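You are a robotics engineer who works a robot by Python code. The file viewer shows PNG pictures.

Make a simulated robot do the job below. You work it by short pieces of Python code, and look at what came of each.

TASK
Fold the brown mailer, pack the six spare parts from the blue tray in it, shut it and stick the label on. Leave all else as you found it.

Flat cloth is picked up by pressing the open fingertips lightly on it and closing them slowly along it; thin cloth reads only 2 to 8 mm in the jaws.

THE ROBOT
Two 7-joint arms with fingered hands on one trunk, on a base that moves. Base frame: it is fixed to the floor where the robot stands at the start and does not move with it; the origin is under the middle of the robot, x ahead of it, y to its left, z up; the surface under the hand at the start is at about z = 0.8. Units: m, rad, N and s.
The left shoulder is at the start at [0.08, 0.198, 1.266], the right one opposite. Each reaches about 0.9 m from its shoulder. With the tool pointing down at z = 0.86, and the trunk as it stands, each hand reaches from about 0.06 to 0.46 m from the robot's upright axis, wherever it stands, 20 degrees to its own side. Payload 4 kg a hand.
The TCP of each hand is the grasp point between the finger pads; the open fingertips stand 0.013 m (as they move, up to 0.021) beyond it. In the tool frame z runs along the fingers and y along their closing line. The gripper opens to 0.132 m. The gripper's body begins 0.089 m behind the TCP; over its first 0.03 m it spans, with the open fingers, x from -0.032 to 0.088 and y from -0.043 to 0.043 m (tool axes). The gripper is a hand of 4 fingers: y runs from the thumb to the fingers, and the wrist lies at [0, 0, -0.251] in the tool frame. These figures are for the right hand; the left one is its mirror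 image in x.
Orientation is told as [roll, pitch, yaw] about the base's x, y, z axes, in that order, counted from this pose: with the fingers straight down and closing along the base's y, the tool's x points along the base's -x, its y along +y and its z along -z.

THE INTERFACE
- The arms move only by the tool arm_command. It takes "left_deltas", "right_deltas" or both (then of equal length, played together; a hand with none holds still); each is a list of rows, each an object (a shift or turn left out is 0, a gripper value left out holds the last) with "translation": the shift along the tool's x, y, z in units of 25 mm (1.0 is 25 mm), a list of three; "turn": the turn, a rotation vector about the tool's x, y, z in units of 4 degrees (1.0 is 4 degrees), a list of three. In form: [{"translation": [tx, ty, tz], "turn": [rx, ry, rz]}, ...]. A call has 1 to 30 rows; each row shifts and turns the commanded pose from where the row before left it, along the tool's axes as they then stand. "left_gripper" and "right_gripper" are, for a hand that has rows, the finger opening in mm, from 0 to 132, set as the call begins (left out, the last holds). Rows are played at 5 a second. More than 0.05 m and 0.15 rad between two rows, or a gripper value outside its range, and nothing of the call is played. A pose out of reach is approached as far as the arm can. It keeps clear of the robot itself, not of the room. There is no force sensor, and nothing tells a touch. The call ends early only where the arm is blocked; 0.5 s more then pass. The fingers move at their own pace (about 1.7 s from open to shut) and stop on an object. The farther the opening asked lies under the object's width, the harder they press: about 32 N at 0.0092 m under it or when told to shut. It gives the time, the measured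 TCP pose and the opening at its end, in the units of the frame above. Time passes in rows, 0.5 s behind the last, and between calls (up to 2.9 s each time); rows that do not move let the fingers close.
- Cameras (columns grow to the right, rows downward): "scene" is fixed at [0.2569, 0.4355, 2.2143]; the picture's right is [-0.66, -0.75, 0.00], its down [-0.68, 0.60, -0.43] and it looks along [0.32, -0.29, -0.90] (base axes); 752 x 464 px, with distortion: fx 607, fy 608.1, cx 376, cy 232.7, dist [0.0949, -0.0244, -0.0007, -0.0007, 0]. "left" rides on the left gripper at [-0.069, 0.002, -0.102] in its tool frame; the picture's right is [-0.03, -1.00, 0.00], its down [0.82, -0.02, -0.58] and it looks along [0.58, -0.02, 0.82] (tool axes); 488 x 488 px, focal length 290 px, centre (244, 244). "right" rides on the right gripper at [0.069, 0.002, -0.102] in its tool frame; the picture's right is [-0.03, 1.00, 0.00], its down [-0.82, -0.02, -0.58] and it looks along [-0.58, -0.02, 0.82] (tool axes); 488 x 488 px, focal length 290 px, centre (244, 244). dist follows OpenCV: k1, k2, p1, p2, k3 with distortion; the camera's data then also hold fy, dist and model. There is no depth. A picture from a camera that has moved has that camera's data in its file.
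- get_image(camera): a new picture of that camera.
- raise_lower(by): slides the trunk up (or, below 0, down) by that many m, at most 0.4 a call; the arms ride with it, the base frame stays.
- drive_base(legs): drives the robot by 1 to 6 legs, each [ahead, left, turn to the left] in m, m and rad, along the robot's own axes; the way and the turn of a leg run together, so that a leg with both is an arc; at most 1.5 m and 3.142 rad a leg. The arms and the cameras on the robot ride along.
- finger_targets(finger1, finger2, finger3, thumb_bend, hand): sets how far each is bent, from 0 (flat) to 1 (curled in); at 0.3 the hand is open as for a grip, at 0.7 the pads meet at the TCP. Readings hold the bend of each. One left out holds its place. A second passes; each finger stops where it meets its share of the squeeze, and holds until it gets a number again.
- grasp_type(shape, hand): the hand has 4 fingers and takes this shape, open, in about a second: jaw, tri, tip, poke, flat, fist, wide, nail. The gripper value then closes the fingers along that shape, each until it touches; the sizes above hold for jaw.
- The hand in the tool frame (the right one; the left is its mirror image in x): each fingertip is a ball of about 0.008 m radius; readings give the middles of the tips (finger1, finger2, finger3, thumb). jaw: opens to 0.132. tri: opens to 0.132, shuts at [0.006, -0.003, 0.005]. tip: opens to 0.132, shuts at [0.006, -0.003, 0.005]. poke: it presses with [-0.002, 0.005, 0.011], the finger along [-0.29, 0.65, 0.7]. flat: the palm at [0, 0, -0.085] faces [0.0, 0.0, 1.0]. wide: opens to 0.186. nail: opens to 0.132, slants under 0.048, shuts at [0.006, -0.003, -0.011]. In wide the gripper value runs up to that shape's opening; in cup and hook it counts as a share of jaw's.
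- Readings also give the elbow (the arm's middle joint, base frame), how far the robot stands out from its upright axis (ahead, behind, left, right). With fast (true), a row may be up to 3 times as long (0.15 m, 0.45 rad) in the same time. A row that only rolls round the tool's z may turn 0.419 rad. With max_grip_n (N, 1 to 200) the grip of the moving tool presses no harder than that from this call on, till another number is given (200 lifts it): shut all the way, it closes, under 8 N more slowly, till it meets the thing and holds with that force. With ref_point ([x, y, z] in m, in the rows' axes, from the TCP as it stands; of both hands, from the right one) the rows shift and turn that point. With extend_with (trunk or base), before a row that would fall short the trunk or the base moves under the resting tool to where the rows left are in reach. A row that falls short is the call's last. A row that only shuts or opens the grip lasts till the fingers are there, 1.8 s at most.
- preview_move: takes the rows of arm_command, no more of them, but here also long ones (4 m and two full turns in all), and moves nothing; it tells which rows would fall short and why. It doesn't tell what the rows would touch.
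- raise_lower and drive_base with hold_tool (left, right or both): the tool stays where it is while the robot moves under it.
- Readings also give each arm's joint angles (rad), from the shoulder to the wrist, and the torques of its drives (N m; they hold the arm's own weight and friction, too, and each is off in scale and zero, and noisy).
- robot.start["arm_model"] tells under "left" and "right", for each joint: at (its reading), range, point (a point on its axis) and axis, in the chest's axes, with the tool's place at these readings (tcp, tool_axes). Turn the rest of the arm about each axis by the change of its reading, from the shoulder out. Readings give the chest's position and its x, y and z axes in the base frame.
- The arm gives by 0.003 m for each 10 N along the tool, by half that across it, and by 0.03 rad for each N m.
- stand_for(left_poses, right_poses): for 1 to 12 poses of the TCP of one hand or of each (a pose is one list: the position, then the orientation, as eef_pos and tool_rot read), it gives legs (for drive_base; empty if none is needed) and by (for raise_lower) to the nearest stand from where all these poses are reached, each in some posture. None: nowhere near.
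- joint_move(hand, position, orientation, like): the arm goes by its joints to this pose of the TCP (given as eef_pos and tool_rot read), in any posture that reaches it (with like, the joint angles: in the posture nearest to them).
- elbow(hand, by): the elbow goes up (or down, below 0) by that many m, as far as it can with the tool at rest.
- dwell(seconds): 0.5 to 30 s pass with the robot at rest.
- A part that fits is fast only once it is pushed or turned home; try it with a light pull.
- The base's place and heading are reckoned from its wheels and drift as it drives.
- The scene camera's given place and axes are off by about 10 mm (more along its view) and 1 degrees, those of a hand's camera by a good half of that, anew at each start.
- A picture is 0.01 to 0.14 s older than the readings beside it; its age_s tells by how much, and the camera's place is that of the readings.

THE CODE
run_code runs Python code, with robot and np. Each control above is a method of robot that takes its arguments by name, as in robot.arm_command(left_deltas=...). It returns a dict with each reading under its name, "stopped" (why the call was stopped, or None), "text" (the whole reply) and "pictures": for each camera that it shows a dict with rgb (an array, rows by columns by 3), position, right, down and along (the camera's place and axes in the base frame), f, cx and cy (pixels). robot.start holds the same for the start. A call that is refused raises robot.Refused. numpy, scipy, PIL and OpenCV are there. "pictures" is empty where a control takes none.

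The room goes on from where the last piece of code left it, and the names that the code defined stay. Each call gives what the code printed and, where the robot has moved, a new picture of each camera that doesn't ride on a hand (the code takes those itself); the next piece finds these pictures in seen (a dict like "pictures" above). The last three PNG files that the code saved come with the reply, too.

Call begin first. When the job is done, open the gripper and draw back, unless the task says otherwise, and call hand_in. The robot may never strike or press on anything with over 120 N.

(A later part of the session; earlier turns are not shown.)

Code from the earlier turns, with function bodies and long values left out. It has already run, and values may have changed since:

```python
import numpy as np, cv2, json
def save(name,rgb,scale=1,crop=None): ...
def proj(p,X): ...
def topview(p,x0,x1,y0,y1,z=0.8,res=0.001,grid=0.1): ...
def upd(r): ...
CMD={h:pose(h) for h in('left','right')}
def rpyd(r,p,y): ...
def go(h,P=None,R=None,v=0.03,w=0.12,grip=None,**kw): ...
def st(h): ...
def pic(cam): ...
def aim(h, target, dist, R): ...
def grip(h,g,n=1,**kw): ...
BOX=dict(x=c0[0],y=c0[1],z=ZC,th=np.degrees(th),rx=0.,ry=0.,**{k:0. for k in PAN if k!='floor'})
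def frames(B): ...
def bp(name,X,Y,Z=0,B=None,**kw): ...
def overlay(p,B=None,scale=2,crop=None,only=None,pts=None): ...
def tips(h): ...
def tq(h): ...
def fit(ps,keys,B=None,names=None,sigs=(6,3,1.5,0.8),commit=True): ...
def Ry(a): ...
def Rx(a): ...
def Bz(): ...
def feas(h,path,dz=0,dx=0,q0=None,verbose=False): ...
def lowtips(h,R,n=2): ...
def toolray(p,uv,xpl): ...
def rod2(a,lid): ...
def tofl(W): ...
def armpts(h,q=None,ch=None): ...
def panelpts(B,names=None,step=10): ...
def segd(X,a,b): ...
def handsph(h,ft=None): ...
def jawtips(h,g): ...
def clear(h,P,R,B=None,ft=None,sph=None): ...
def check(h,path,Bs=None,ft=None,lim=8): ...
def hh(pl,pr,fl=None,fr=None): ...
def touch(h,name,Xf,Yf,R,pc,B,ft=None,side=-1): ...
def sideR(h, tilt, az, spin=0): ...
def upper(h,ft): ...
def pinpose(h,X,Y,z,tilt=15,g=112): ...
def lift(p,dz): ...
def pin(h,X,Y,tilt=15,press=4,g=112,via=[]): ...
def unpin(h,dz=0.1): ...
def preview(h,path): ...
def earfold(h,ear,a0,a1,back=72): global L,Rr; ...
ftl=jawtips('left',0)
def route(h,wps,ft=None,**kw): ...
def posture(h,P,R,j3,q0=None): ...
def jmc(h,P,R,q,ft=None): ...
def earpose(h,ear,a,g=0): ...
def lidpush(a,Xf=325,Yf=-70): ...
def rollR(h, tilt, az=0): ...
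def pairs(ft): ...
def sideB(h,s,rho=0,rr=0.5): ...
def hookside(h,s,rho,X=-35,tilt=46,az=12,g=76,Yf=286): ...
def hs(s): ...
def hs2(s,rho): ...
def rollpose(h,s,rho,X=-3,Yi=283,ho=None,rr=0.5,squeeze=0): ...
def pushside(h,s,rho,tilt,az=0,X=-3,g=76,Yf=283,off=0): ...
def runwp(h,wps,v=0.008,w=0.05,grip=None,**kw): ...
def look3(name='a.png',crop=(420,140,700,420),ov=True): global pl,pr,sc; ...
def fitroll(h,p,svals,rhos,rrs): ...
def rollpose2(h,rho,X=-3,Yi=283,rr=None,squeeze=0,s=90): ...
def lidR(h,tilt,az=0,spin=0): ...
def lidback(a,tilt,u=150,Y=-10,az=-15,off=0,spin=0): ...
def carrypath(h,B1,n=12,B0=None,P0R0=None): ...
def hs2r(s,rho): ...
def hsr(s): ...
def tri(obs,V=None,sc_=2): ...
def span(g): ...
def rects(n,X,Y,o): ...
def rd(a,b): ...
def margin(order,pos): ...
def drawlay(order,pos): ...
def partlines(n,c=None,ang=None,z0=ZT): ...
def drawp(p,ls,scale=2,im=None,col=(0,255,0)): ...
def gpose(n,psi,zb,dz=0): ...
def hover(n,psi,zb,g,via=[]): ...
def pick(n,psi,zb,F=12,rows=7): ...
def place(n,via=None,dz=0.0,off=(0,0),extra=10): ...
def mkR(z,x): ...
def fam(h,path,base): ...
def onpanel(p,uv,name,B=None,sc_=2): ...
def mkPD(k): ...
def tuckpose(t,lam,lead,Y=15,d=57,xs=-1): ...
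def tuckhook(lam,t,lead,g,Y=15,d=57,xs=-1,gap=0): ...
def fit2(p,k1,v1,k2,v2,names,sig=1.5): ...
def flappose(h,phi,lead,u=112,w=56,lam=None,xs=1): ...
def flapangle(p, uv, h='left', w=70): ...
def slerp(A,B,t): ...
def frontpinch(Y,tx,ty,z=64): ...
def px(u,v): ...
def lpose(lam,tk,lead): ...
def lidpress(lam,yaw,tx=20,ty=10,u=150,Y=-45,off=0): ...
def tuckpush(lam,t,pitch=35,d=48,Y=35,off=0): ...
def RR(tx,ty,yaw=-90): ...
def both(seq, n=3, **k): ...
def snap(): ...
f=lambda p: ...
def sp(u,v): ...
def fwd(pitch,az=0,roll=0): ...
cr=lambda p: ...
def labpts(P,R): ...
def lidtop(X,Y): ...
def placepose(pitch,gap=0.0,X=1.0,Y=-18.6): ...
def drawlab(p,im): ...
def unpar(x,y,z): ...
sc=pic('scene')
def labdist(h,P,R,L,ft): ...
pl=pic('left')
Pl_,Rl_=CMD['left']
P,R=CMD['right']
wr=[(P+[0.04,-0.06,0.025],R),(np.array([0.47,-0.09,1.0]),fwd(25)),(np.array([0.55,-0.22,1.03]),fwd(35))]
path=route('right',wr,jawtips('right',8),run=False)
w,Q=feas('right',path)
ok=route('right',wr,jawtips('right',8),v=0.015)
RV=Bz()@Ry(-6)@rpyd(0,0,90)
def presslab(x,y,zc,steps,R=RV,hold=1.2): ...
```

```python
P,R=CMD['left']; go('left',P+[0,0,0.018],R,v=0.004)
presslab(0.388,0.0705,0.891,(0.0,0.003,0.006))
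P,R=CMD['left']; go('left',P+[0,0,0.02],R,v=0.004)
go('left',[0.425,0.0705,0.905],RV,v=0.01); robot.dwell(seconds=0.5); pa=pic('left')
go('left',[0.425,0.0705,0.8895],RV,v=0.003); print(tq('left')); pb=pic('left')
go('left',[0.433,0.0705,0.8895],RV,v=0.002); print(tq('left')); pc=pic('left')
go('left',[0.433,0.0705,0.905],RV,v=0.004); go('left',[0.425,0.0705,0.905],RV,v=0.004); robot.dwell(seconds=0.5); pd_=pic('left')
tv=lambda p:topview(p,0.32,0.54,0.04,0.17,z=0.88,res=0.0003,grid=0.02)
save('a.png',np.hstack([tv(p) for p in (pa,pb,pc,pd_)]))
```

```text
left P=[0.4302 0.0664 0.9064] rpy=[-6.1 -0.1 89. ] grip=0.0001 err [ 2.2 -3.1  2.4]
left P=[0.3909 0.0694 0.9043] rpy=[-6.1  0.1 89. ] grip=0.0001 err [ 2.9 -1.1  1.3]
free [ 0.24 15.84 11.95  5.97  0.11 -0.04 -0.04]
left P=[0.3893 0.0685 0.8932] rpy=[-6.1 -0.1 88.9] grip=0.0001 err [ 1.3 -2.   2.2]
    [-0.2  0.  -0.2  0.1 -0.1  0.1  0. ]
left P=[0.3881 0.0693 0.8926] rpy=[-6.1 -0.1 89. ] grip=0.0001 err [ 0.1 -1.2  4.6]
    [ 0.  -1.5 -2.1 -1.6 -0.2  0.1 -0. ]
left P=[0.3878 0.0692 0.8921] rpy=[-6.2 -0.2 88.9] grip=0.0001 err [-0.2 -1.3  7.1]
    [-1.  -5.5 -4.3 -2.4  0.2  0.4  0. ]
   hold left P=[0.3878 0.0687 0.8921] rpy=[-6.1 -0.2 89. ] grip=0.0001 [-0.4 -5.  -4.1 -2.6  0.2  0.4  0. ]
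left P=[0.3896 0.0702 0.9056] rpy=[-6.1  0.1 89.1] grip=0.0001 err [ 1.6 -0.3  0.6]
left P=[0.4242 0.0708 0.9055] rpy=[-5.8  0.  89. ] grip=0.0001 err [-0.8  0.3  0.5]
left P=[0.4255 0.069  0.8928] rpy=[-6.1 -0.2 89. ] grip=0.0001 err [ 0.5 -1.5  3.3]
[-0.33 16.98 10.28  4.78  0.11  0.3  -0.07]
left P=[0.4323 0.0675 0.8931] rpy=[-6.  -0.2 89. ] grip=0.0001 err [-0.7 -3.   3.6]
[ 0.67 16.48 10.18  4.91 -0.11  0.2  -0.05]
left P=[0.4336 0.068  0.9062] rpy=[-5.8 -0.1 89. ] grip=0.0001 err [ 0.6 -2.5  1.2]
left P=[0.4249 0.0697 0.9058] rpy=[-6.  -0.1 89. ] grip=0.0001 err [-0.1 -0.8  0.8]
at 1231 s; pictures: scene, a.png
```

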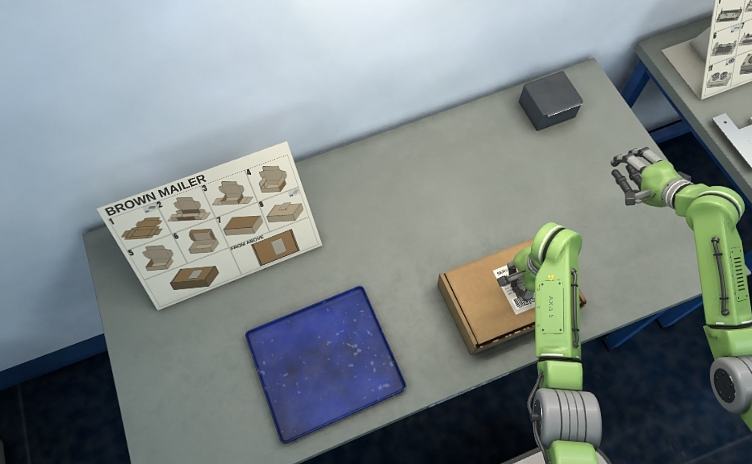

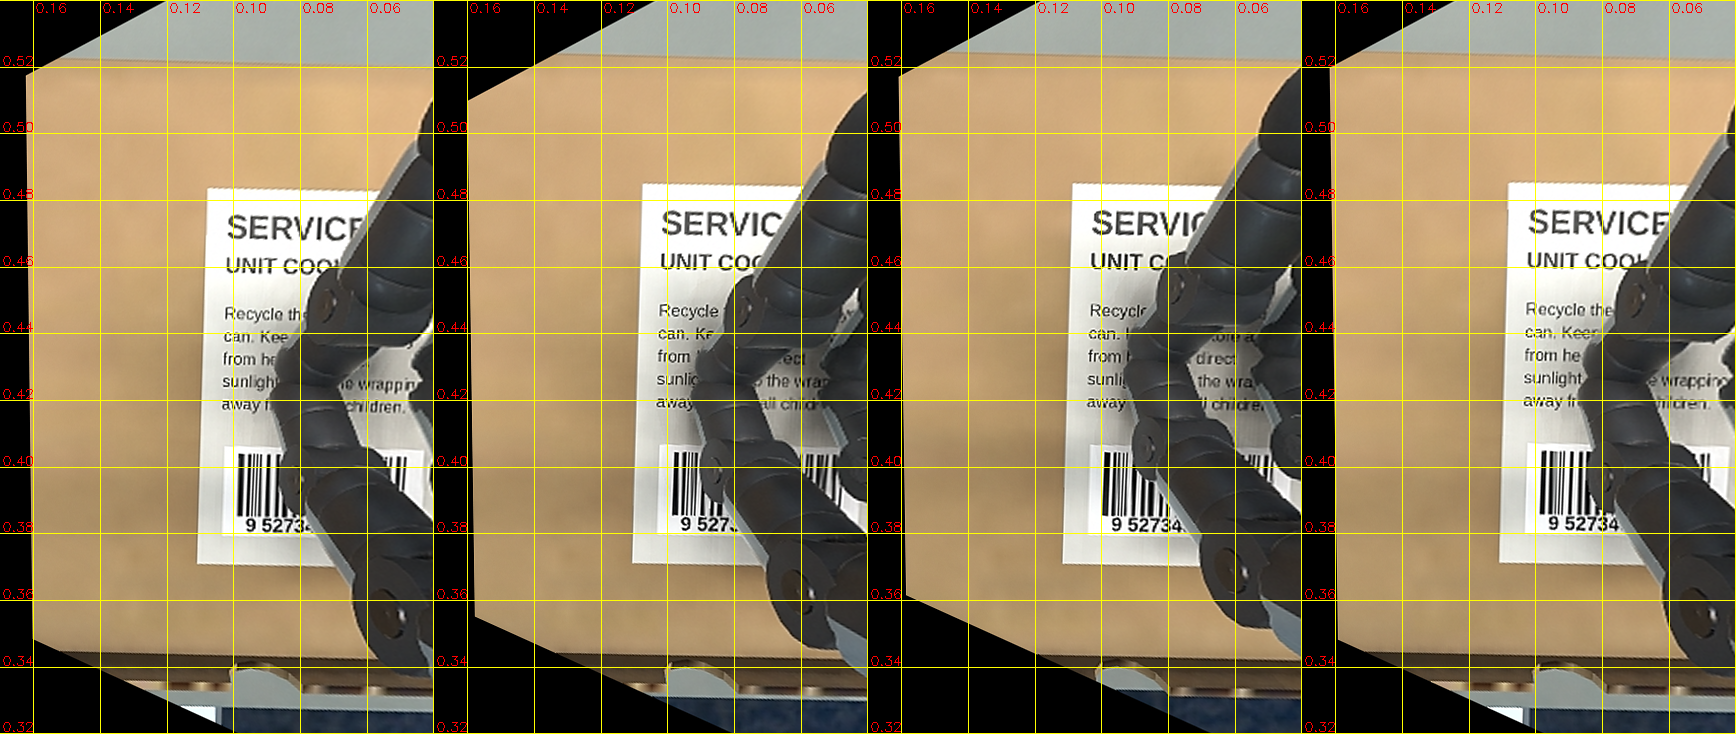

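```python
R4=Bz()@Ry(-1.5)@rpyd(0,0,90)
print(feas('left',[(np.array([0.427,0.0705,0.92]),R4),(np.array([0.427,0.0705,0.888]),R4)]))
go('left',[0.427,0.0705,0.918],R4,v=0.005,w=0.04,grip=76); grip('left',76,5)
print(tips('left').round(4)); t0=np.array(tq('left')); pa=pic('left')
for z in (0.897,0.893,0.890):
    go('left',[0.427,0.0705,z],R4,v=0.003); print((np.array(tq('left'))-t0).round(1),tips('left')[:,2].round(4))
pb=pic('left')
save('a.png',np.hstack([f(pa),f(pb)]))
```

```text
(np.float64(8.859176386599108e-06), array([[-0.438 ,  0.1587,  1.1246,  0.445 ,  0.7103, -2.108 , -1.9916],
       [-0.438 ,  0.1671,  1.0373,  0.4629,  0.6591, -2.0161, -2.0422]]))
left P=[0.4268 0.0697 0.92  ] rpy=[-1.5  0.3 88.8] grip=0.0749 err [-0.2 -0.8  2. ]
[[0.3813 0.0891 0.9125]
 [0.3825 0.0538 0.9121]
 [0.4734 0.0519 0.9137]
 [0.474  0.0882 0.915 ]]
left P=[0.426  0.0691 0.8972] rpy=[-1.5  0.2 89. ] grip=0.0754 err [-1.  -1.4  0.2]
[ 0.1 -0.9  0.2  0.2 -0.   0.   0. ] [0.8912 0.8908 0.8924 0.8937]
left P=[0.4265 0.0692 0.8941] rpy=[-1.5  0.3 89. ] grip=0.0754 err [-0.5 -1.3  1.1]
[-0.4 -0.2 -0.   0.1 -0.  -0.   0. ] [0.8881 0.8877 0.8893 0.8906]
left P=[0.4264 0.069  0.8941] rpy=[-1.5  0.3 89. ] grip=0.0759 err [-0.6 -1.5  4.1]
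[ 0.3 -1.8 -1.5 -1.1 -0.1  0.1 -0. ] [0.8876 0.8877 0.8893 0.8906]
at 1236 s; pictures: scene, a.png
```

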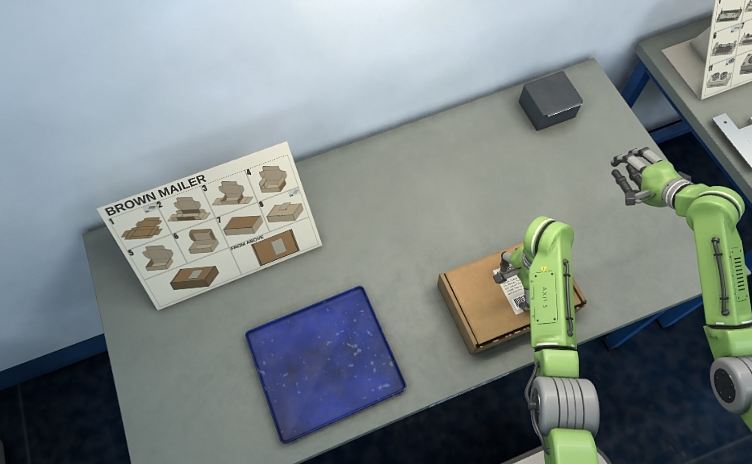

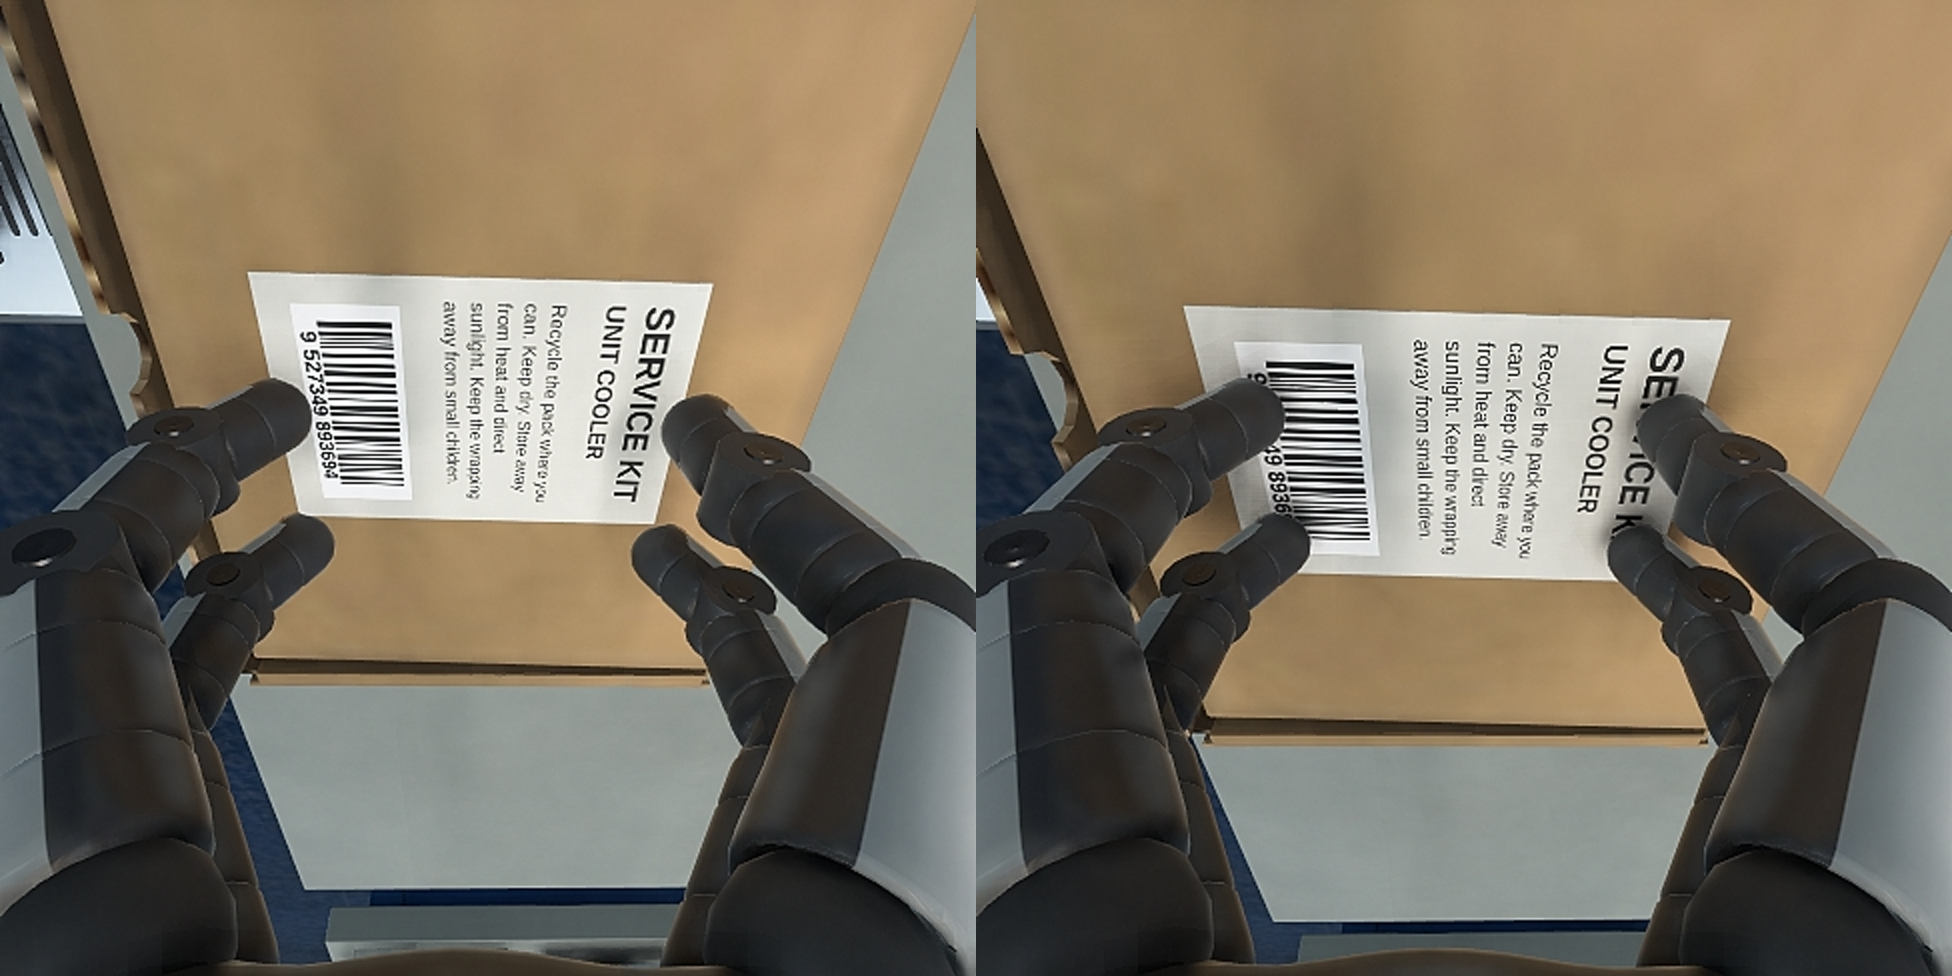

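```python
go('left',[0.427,0.0705,0.8845],R4,v=0.002); upd(robot.dwell(seconds=2)); print((np.array(tq('left'))-t0).round(1))
go('left',[0.427,0.0705,0.8895],R4,v=0.002); print((np.array(tq('left'))-t0).round(1))
go('left',[0.427,0.0775,0.8895],R4,v=0.0015); print((np.array(tq('left'))-t0).round(1)); pc=pic('left')
go('left',[0.427,0.0775,0.918],R4,v=0.005); go('left',[0.427,0.0705,0.918],R4,v=0.004); robot.dwell(seconds=0.5); pd_=pic('left')
tv=lambda p:topview(p,0.32,0.54,-0.06,0.13,z=0.88,res=0.0003,grid=0.02)
save('a.png',np.hstack([tv(p) for p in (pa,pc,pd_)]))
```

```text
left P=[0.4279 0.0683 0.8926] rpy=[-1.5  0.3 88.9] grip=0.0757 err [ 0.9 -2.2  8.1]
[-0.2 -7.1 -4.4 -2.5  0.1  0.7 -0. ]
left P=[0.4272 0.0681 0.8944] rpy=[-1.6  0.4 89. ] grip=0.0764 err [ 0.2 -2.4  4.9]
[ 0.8 -2.  -2.3 -1.2 -0.1  0.4 -0. ]
left P=[0.4267 0.0748 0.8931] rpy=[-1.4  0.4 89. ] grip=0.0755 err [-0.3 -2.7  3.6]
[ 0.5 -3.7 -2.4 -1.1 -0.3 -0.1 -0.1]
left P=[0.4269 0.0755 0.9183] rpy=[-1.6  0.3 89. ] grip=0.0764 err [-0.1 -2.   0.3]
left P=[0.427  0.068  0.9192] rpy=[-1.5  0.2 89. ] grip=0.0764 err [ 0.  -2.5  1.2]
at 1244 s; pictures: scene, a.png
```

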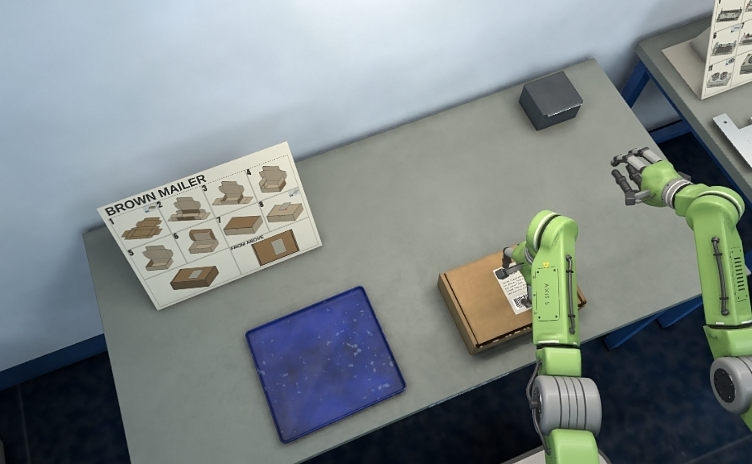

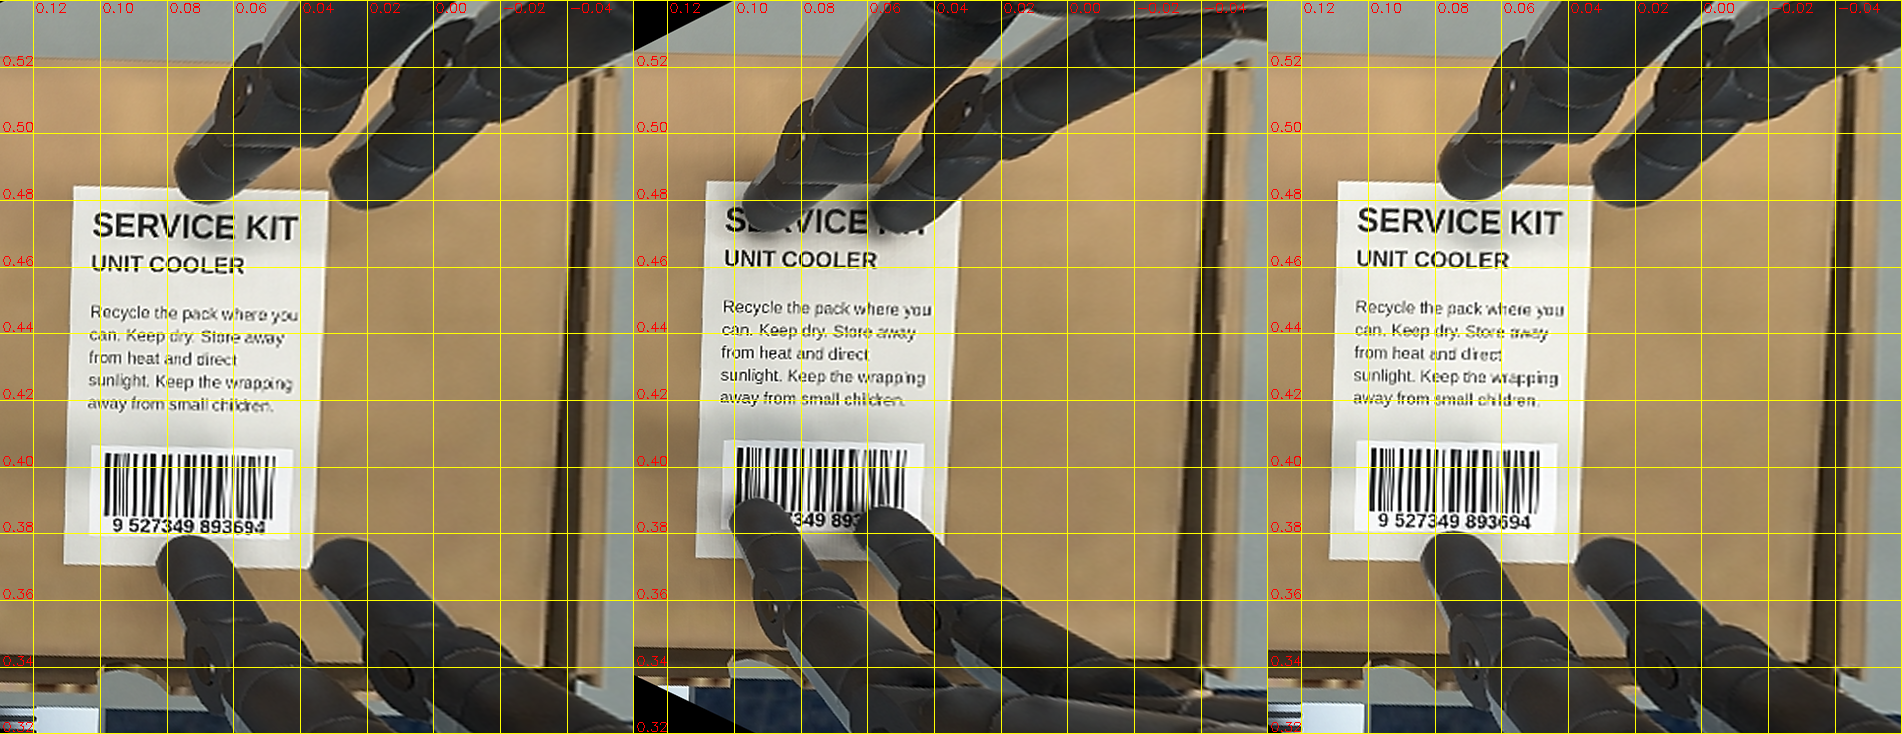

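```python
Rv=Bz()@Ry(-35)@Rx(-5)@rpyd(0,0,90)
wl=[(np.array([0.43,0.12,1.0]),slerp(R4,Rv,0.4)),(np.array([0.43,0.25,1.0]),Rv)]
path=route('left',wl,jawtips('left',76),run=False); w,Q=feas('left',path); print(w,Q[:,:2].round(2).T)
ok=route('left',wl,jawtips('left',76),v=0.015,grip=120)
robot.dwell(seconds=3)
look3(ov=False)
BL=fit([pl],['x','y','th','lid','front','back'],B={**BOX,'lid':92},names=['floor','front','back','lid','sL','rL','sR','rR'],commit=False)
save('a.png',np.hstack([f(pl),overlay(pl,BL,only=['front','back','lid','sL','rL'])]))
save('c.png',topview(sc,0.30,0.56,-0.09,0.26,z=0.881,res=0.0003,grid=0))
```

```text
clearance left 9 {}
2.4489043783266755e-05 [[-0.42 -0.41 -0.39 -0.37 -0.32 -0.26 -0.19 -0.12 -0.04]
 [ 0.05 -0.04 -0.12 -0.2  -0.33 -0.43 -0.52 -0.6  -0.66]]
  clearance left 16 {}
left P=[0.4279 0.2488 1.0018] rpy=[-34.9   4.2  86.1] grip=0.1198 err [-2.1 -1.2  1.8] [-0.04 -0.66  1.35  1.36  0.6  -1.73 -2.6 ]
fit {'x': 0.4303, 'y': 0.0889, 'th': -1.4, 'lid': 88.1, 'front': 92.3, 'back': 90.1} 52.9
at 1251 s; pictures: scene, s.png, a.png, c.png
```

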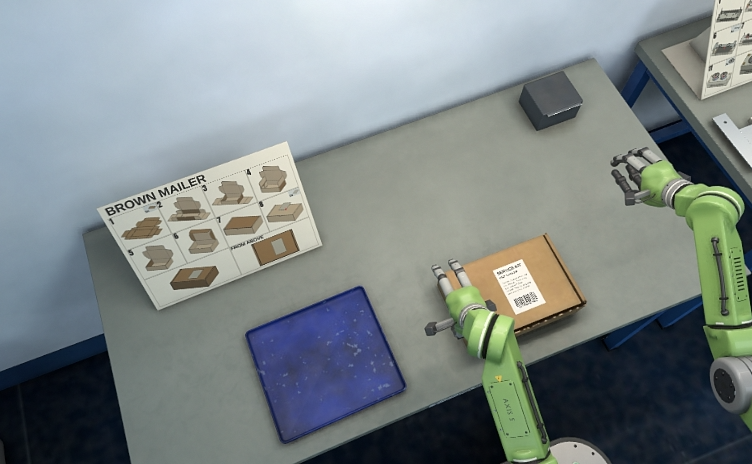

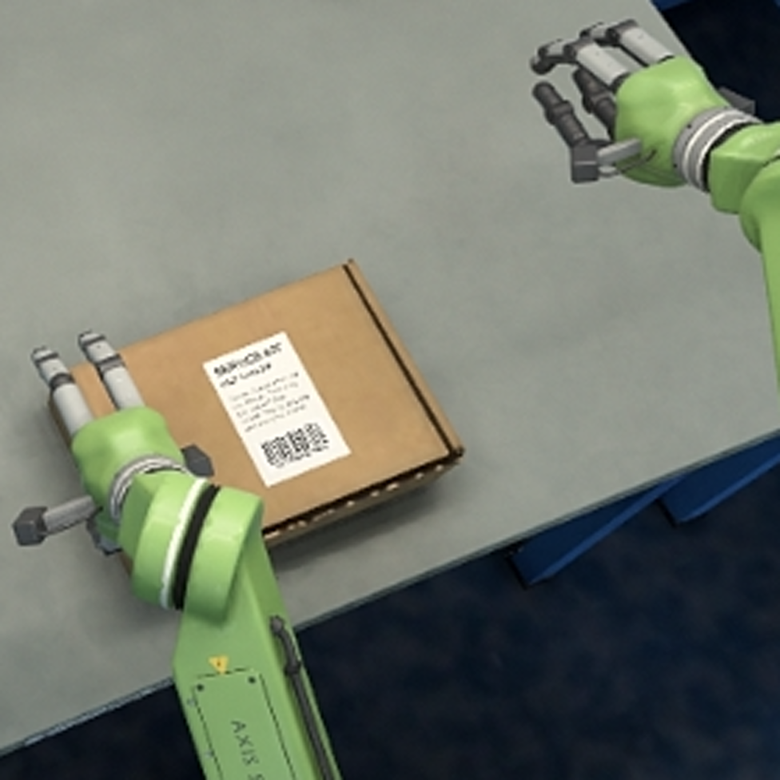

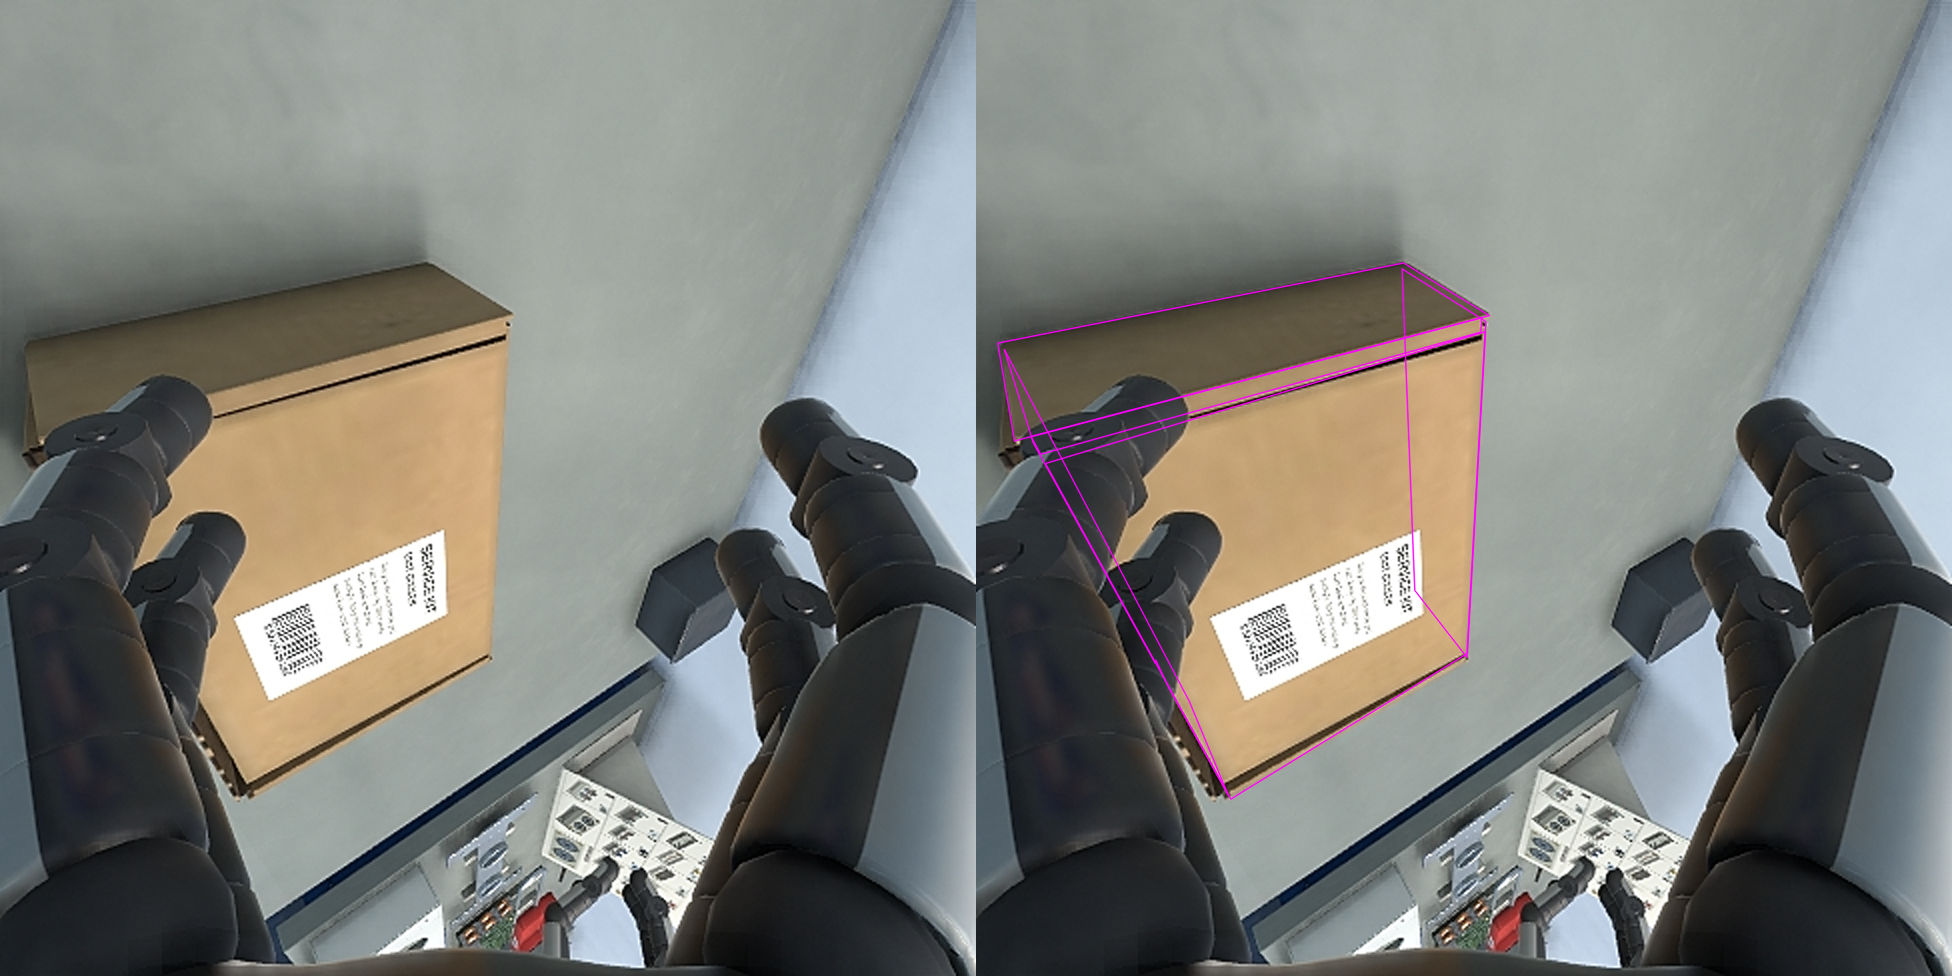

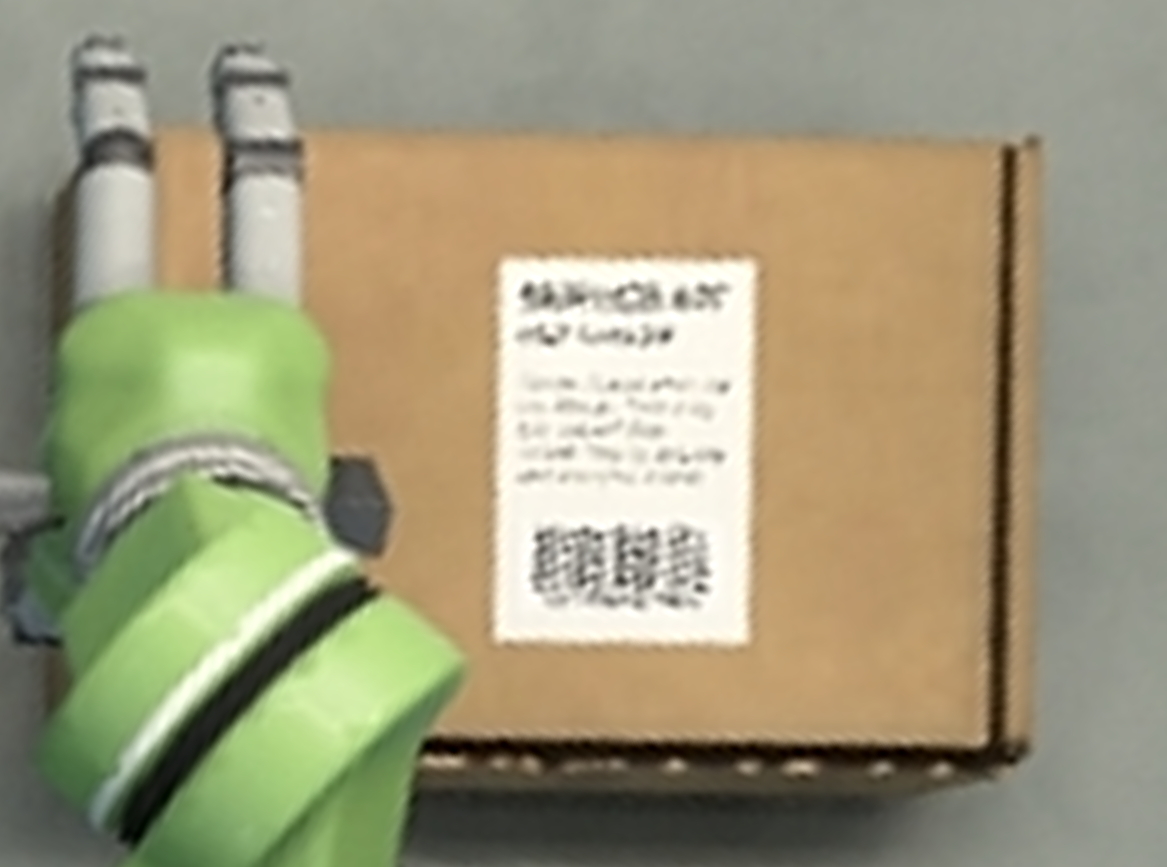

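```python
Rs=Bz()@Ry(-20)@Rx(-30)@rpyd(0,0,90)
tgt=bp('floor',-92,141,50)
Ps=aim('left',tgt+[0,0,0.0],0.27,Rs); print(Ps)
for Ps in [np.array([0.375,0.30,0.905])]:
    wl=[(np.array([0.42,0.31,0.98]),Rs),(Ps,Rs)]
    path=route('left',wl,jawtips('left',120),run=False,lim=25); w,Q=feas('left',path); print(w,Q[:,:2].round(2).T)
    s=-1; print('cam',Ps+Rs@[-0.069,0.002,-0.102],Rs@[0.58,-0.02,0.82])
```

```text
[0.3193 0.3655 0.9068]
  clearance left 8 {}
3.575187809538443e-05 [[ 0.06  0.16  0.24  0.31  0.38  0.38  0.39  0.4 ]
 [-0.62 -0.58 -0.51 -0.44 -0.34 -0.41 -0.47 -0.53]]
cam [0.3566 0.4111 0.9549] [ 0.1465 -0.915  -0.388 ]
at 1251 s; pictures: scene
```

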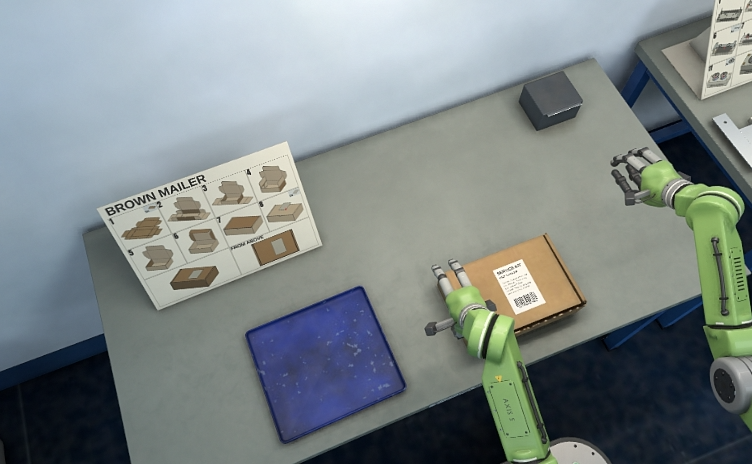

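```python
wl=[(np.array([0.42,0.31,0.98]),Rs),(np.array([0.355,0.31,0.915]),Rs)]
ok=route('left',wl,jawtips('left',120),v=0.015,lim=25)
robot.dwell(seconds=0.5); pl=pic('left')
B0={**BOX,'x':0.4303,'y':0.0889,'th':-1.3,'front':90,'back':90,'lid':90}
save('a.png',np.hstack([f(pl),overlay(pl,B0,only=['front','back','lid','sL','rL'])]))
```

```text
clearance left 12 {}
left P=[0.3542 0.3098 0.9126] rpy=[-22.9  28.   78.2] grip=0.1199 err [-0.8 -0.2 -2.4] [ 0.45 -0.61  1.33  1.04  1.31 -2.06 -2.9 ]
at 1254 s; pictures: scene, a.png
```

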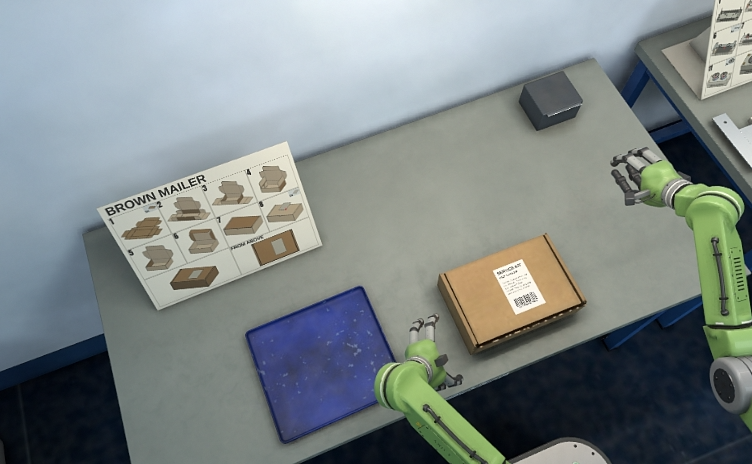

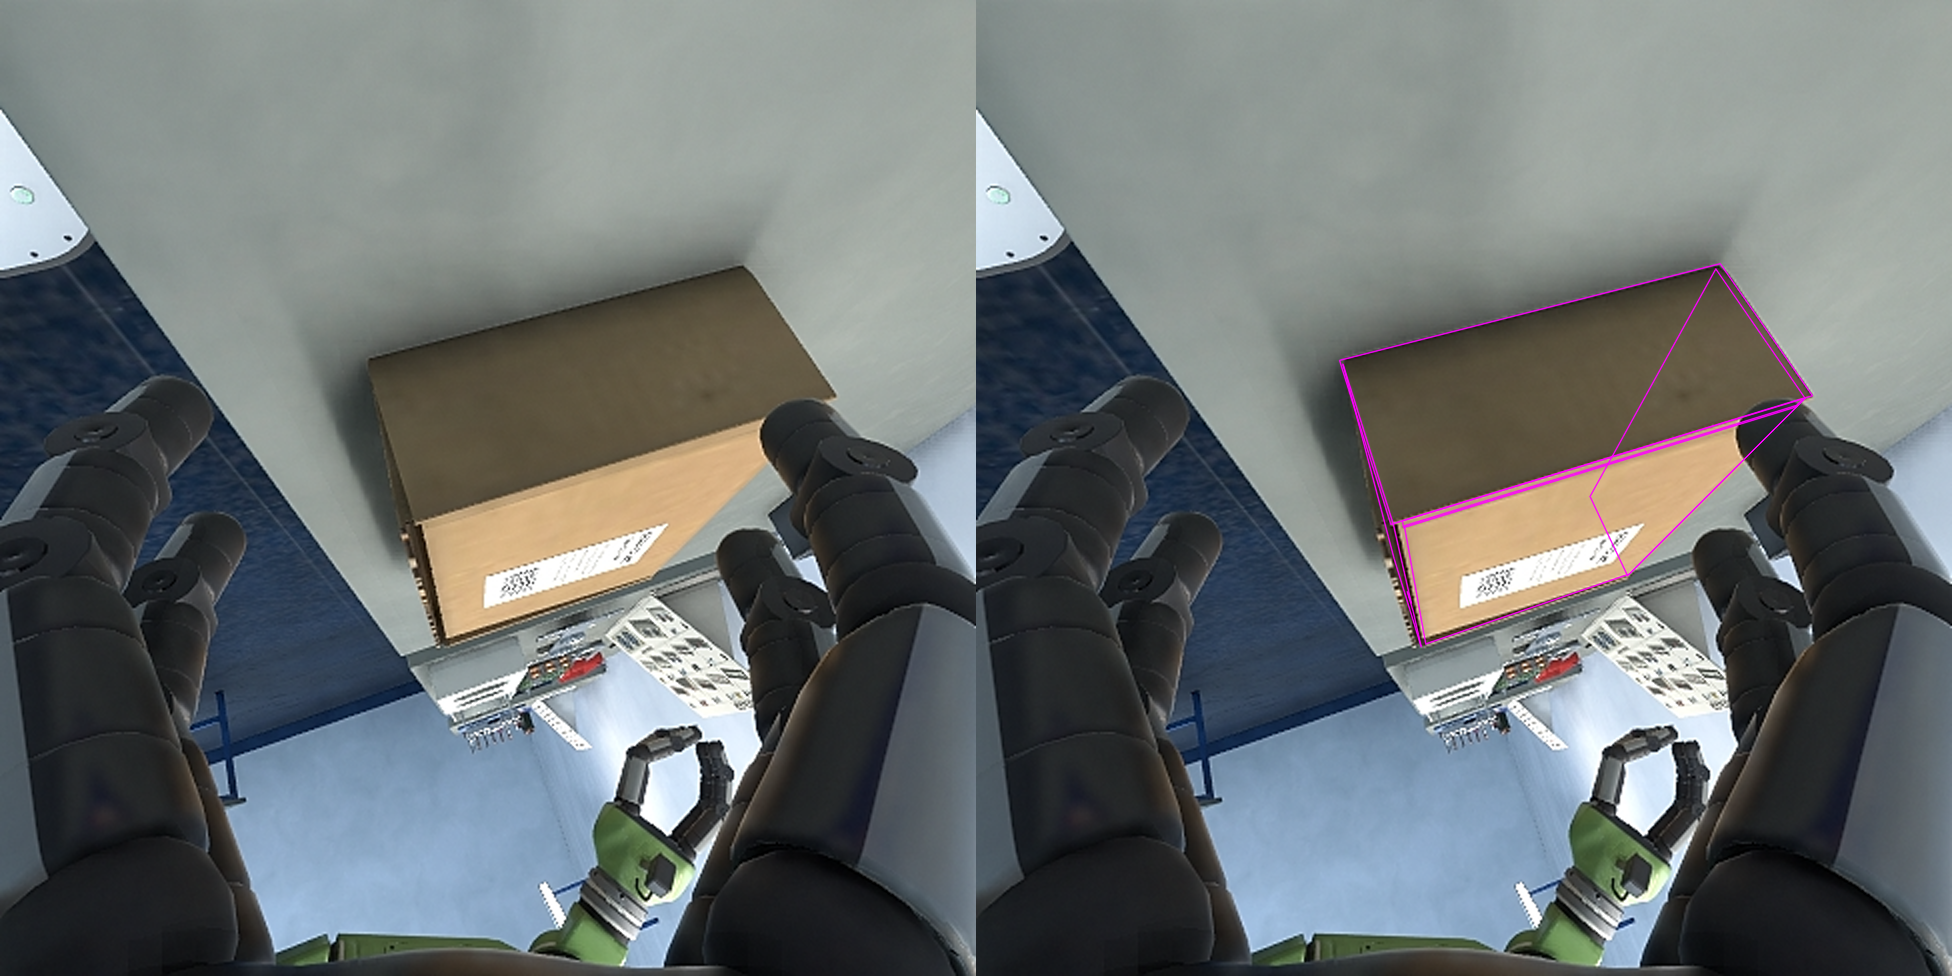

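```python
def sideview(p,y,x0,x1,z0,z1,res=0.0001):
    xs=np.arange(x0,x1,res); zs=np.arange(z1,z0,-res); X,Z=np.meshgrid(xs,zs)
    uv=proj(p,np.c_[X.ravel(),np.full(X.size,y),Z.ravel()]).reshape(X.shape+(2,)).astype(np.float32)
    im=cv2.remap(p['rgb'],uv[...,0],uv[...,1],cv2.INTER_CUBIC)
    im=(255*(im/255.)**0.6).astype(np.uint8)
    for x in np.arange(np.ceil(x0/0.01)*0.01,x1,0.01):
        c=int(round((x-x0)/res)); cv2.line(im,(c,0),(c,12),(255,0,0),1); cv2.line(im,(c,im.shape[0]-12),(c,im.shape[0]),(255,0,0),1); cv2.putText(im,'%.2f'%x,(c+2,24),0,0.45,(255,0,0),1)
    return im
save('a.png',sideview(pl,0.229,0.315,0.385,0.795,0.905))
```

```text
at 1254 s; pictures: a.png
```

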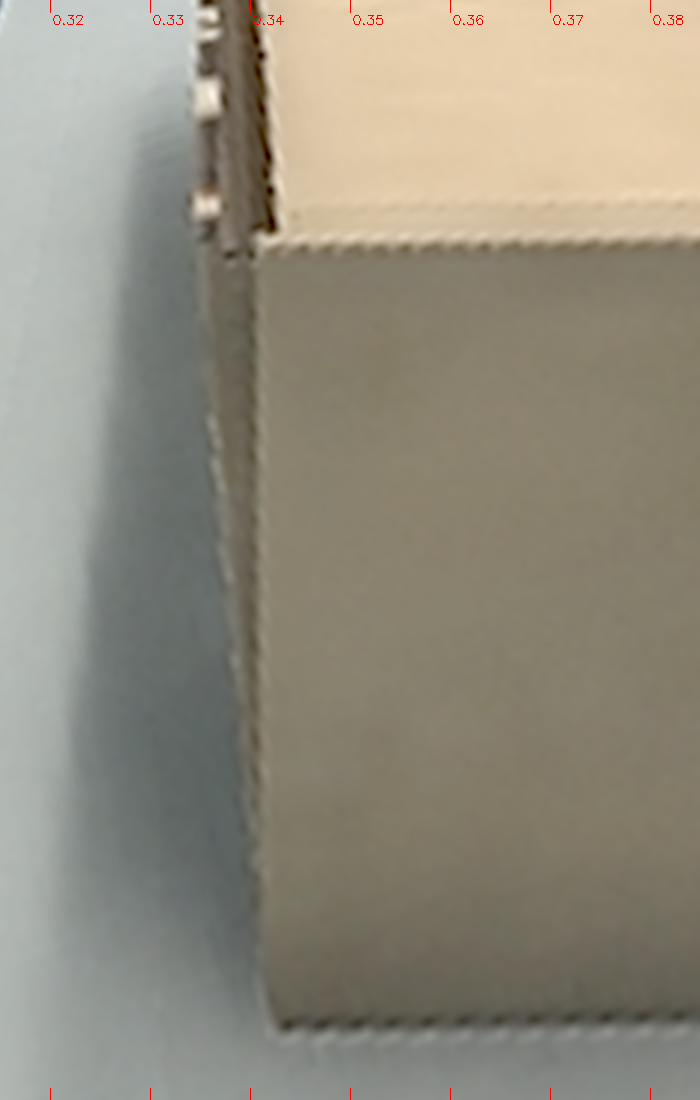

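```python
BOX.update(x=0.4318,y=0.088,th=-1.3,front=85.5,back=89,lid=91.5,tuck=86)
def frontpush(a,off=0,Y=45,z=63,pitch=30):
    B={**BOX,'front':a}; R=Bz()@Ry(-(90-pitch))@rpyd(0,0,90); n=-frames(B)['front'][0][:,2]
    q=min(pairs(ftl),key=lambda q:(R@q)@n); q=(pairs(ftl)[0]+pairs(ftl)[1])/2
    P,R=touch('left','front',-92-z,Y,R,q,B,ftl,side=-1); return P+n*off/1000,R
print(bp('front',-92-78,139,-3).round(4))
F0=frontpush(85.5,15); F1=frontpush(91,0); print(F0[0],F1[0])
wl=[(np.array([0.43,0.30,0.99]),Rs),(np.array([0.48,0.20,1.0]),slerp(Rs,F0[1],0.6)),(np.array([0.42,0.135,0.98]),F0[1]),(np.array([0.30,0.135,0.93]),F0[1]),F0]
path=route('left',wl,jawtips('left',60),run=False,lim=15); w,Q=feas('left',path); print(w,Q[:,:2].round(2).T)
```

```text
[0.3339 0.2293 0.8795]
[0.3011 0.136  0.8649] [0.3227 0.1355 0.8678]
  clearance left 21 {'front': (9, 'tip3', 20)}
0.00016420027288538967 [[ 0.42  0.39  0.37  0.35  0.28  0.2   0.11  0.01 -0.09 -0.19 -0.3  -0.42 -0.55 -0.6  -0.66 -0.72 -0.8  -0.89 -0.89 -0.89 -0.89]
 [-0.54 -0.47 -0.39 -0.3  -0.38 -0.45 -0.49 -0.52 -0.53 -0.61 -0.67 -0.71 -0.72 -0.78 -0.84 -0.89 -0.94 -0.98 -0.94 -0.91 -0.87]]
at 1254 s; pictures: scene
```

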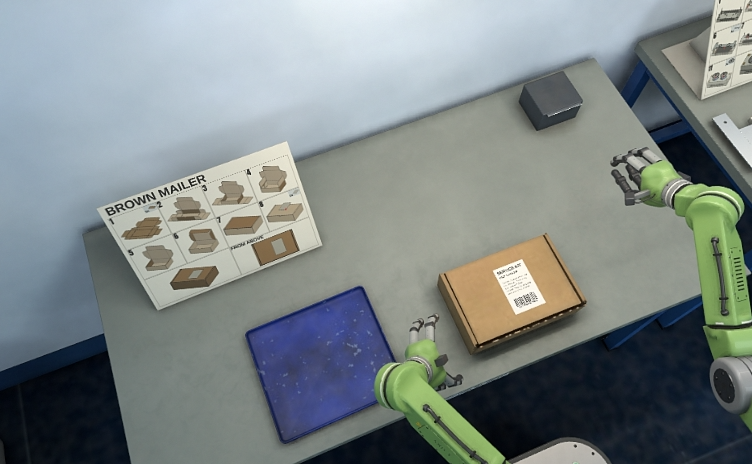

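```python
ok=route('left',wl[:2],jawtips('left',120),v=0.02,grip=0)
ok=ok and route('left',wl[2:],ftl,v=0.015)
if ok:
    robot.dwell(seconds=0.5); pa=pic('left'); sa=pic('scene'); t0=np.array(tq('left'))
    go('left',*F1,v=0.002); print((np.array(tq('left'))-t0).round(1)); pb=pic('left'); sb=pic('scene')
    go('left',*F0,v=0.003); robot.dwell(seconds=1); pc=pic('left'); sc=pic('scene')
    tv=lambda p:topview(p,0.315,0.385,-0.07,0.25,z=0.881,res=0.0003,grid=0.02)
    save('a.png',np.vstack([tv(p) for p in (sa,sb,sc)]))
    save('b.png',np.hstack([cv2.resize(p['rgb'][0:200,150:370],None,fx=2.9,fy=2.9,interpolation=cv2.INTER_CUBIC) for p in (pa,pb,pc)]))
```

```text
clearance left 12 {}
left P=[0.4809 0.2007 1.0002] rpy=[-44.9  10.3  82.4] grip=0.0468 err [0.9 0.7 0.2] [-0.09 -0.52  1.21  1.3   0.58 -1.43 -2.69]
  clearance left 21 {}
left P=[0.3025 0.1348 0.8636] rpy=[-59.8   0.3  88.6] grip=0.0000 err [ 1.4 -1.2 -1.3] [-0.88 -0.86  0.74  1.6  -0.68 -1.08 -1.59]
left P=[0.3234 0.1361 0.869 ] rpy=[-60.1   0.1  88.5] grip=0.0000 err [0.6 0.6 1.2]
[-0.7  1.4  0.3  0.6 -0.1  0.   0.1]
left P=[0.3013 0.137  0.8638] rpy=[-60.1   0.1  88.5] grip=0.0000 err [ 0.1  1.  -1.1]
at 1268 s; pictures: scene, a.png, b.png
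```

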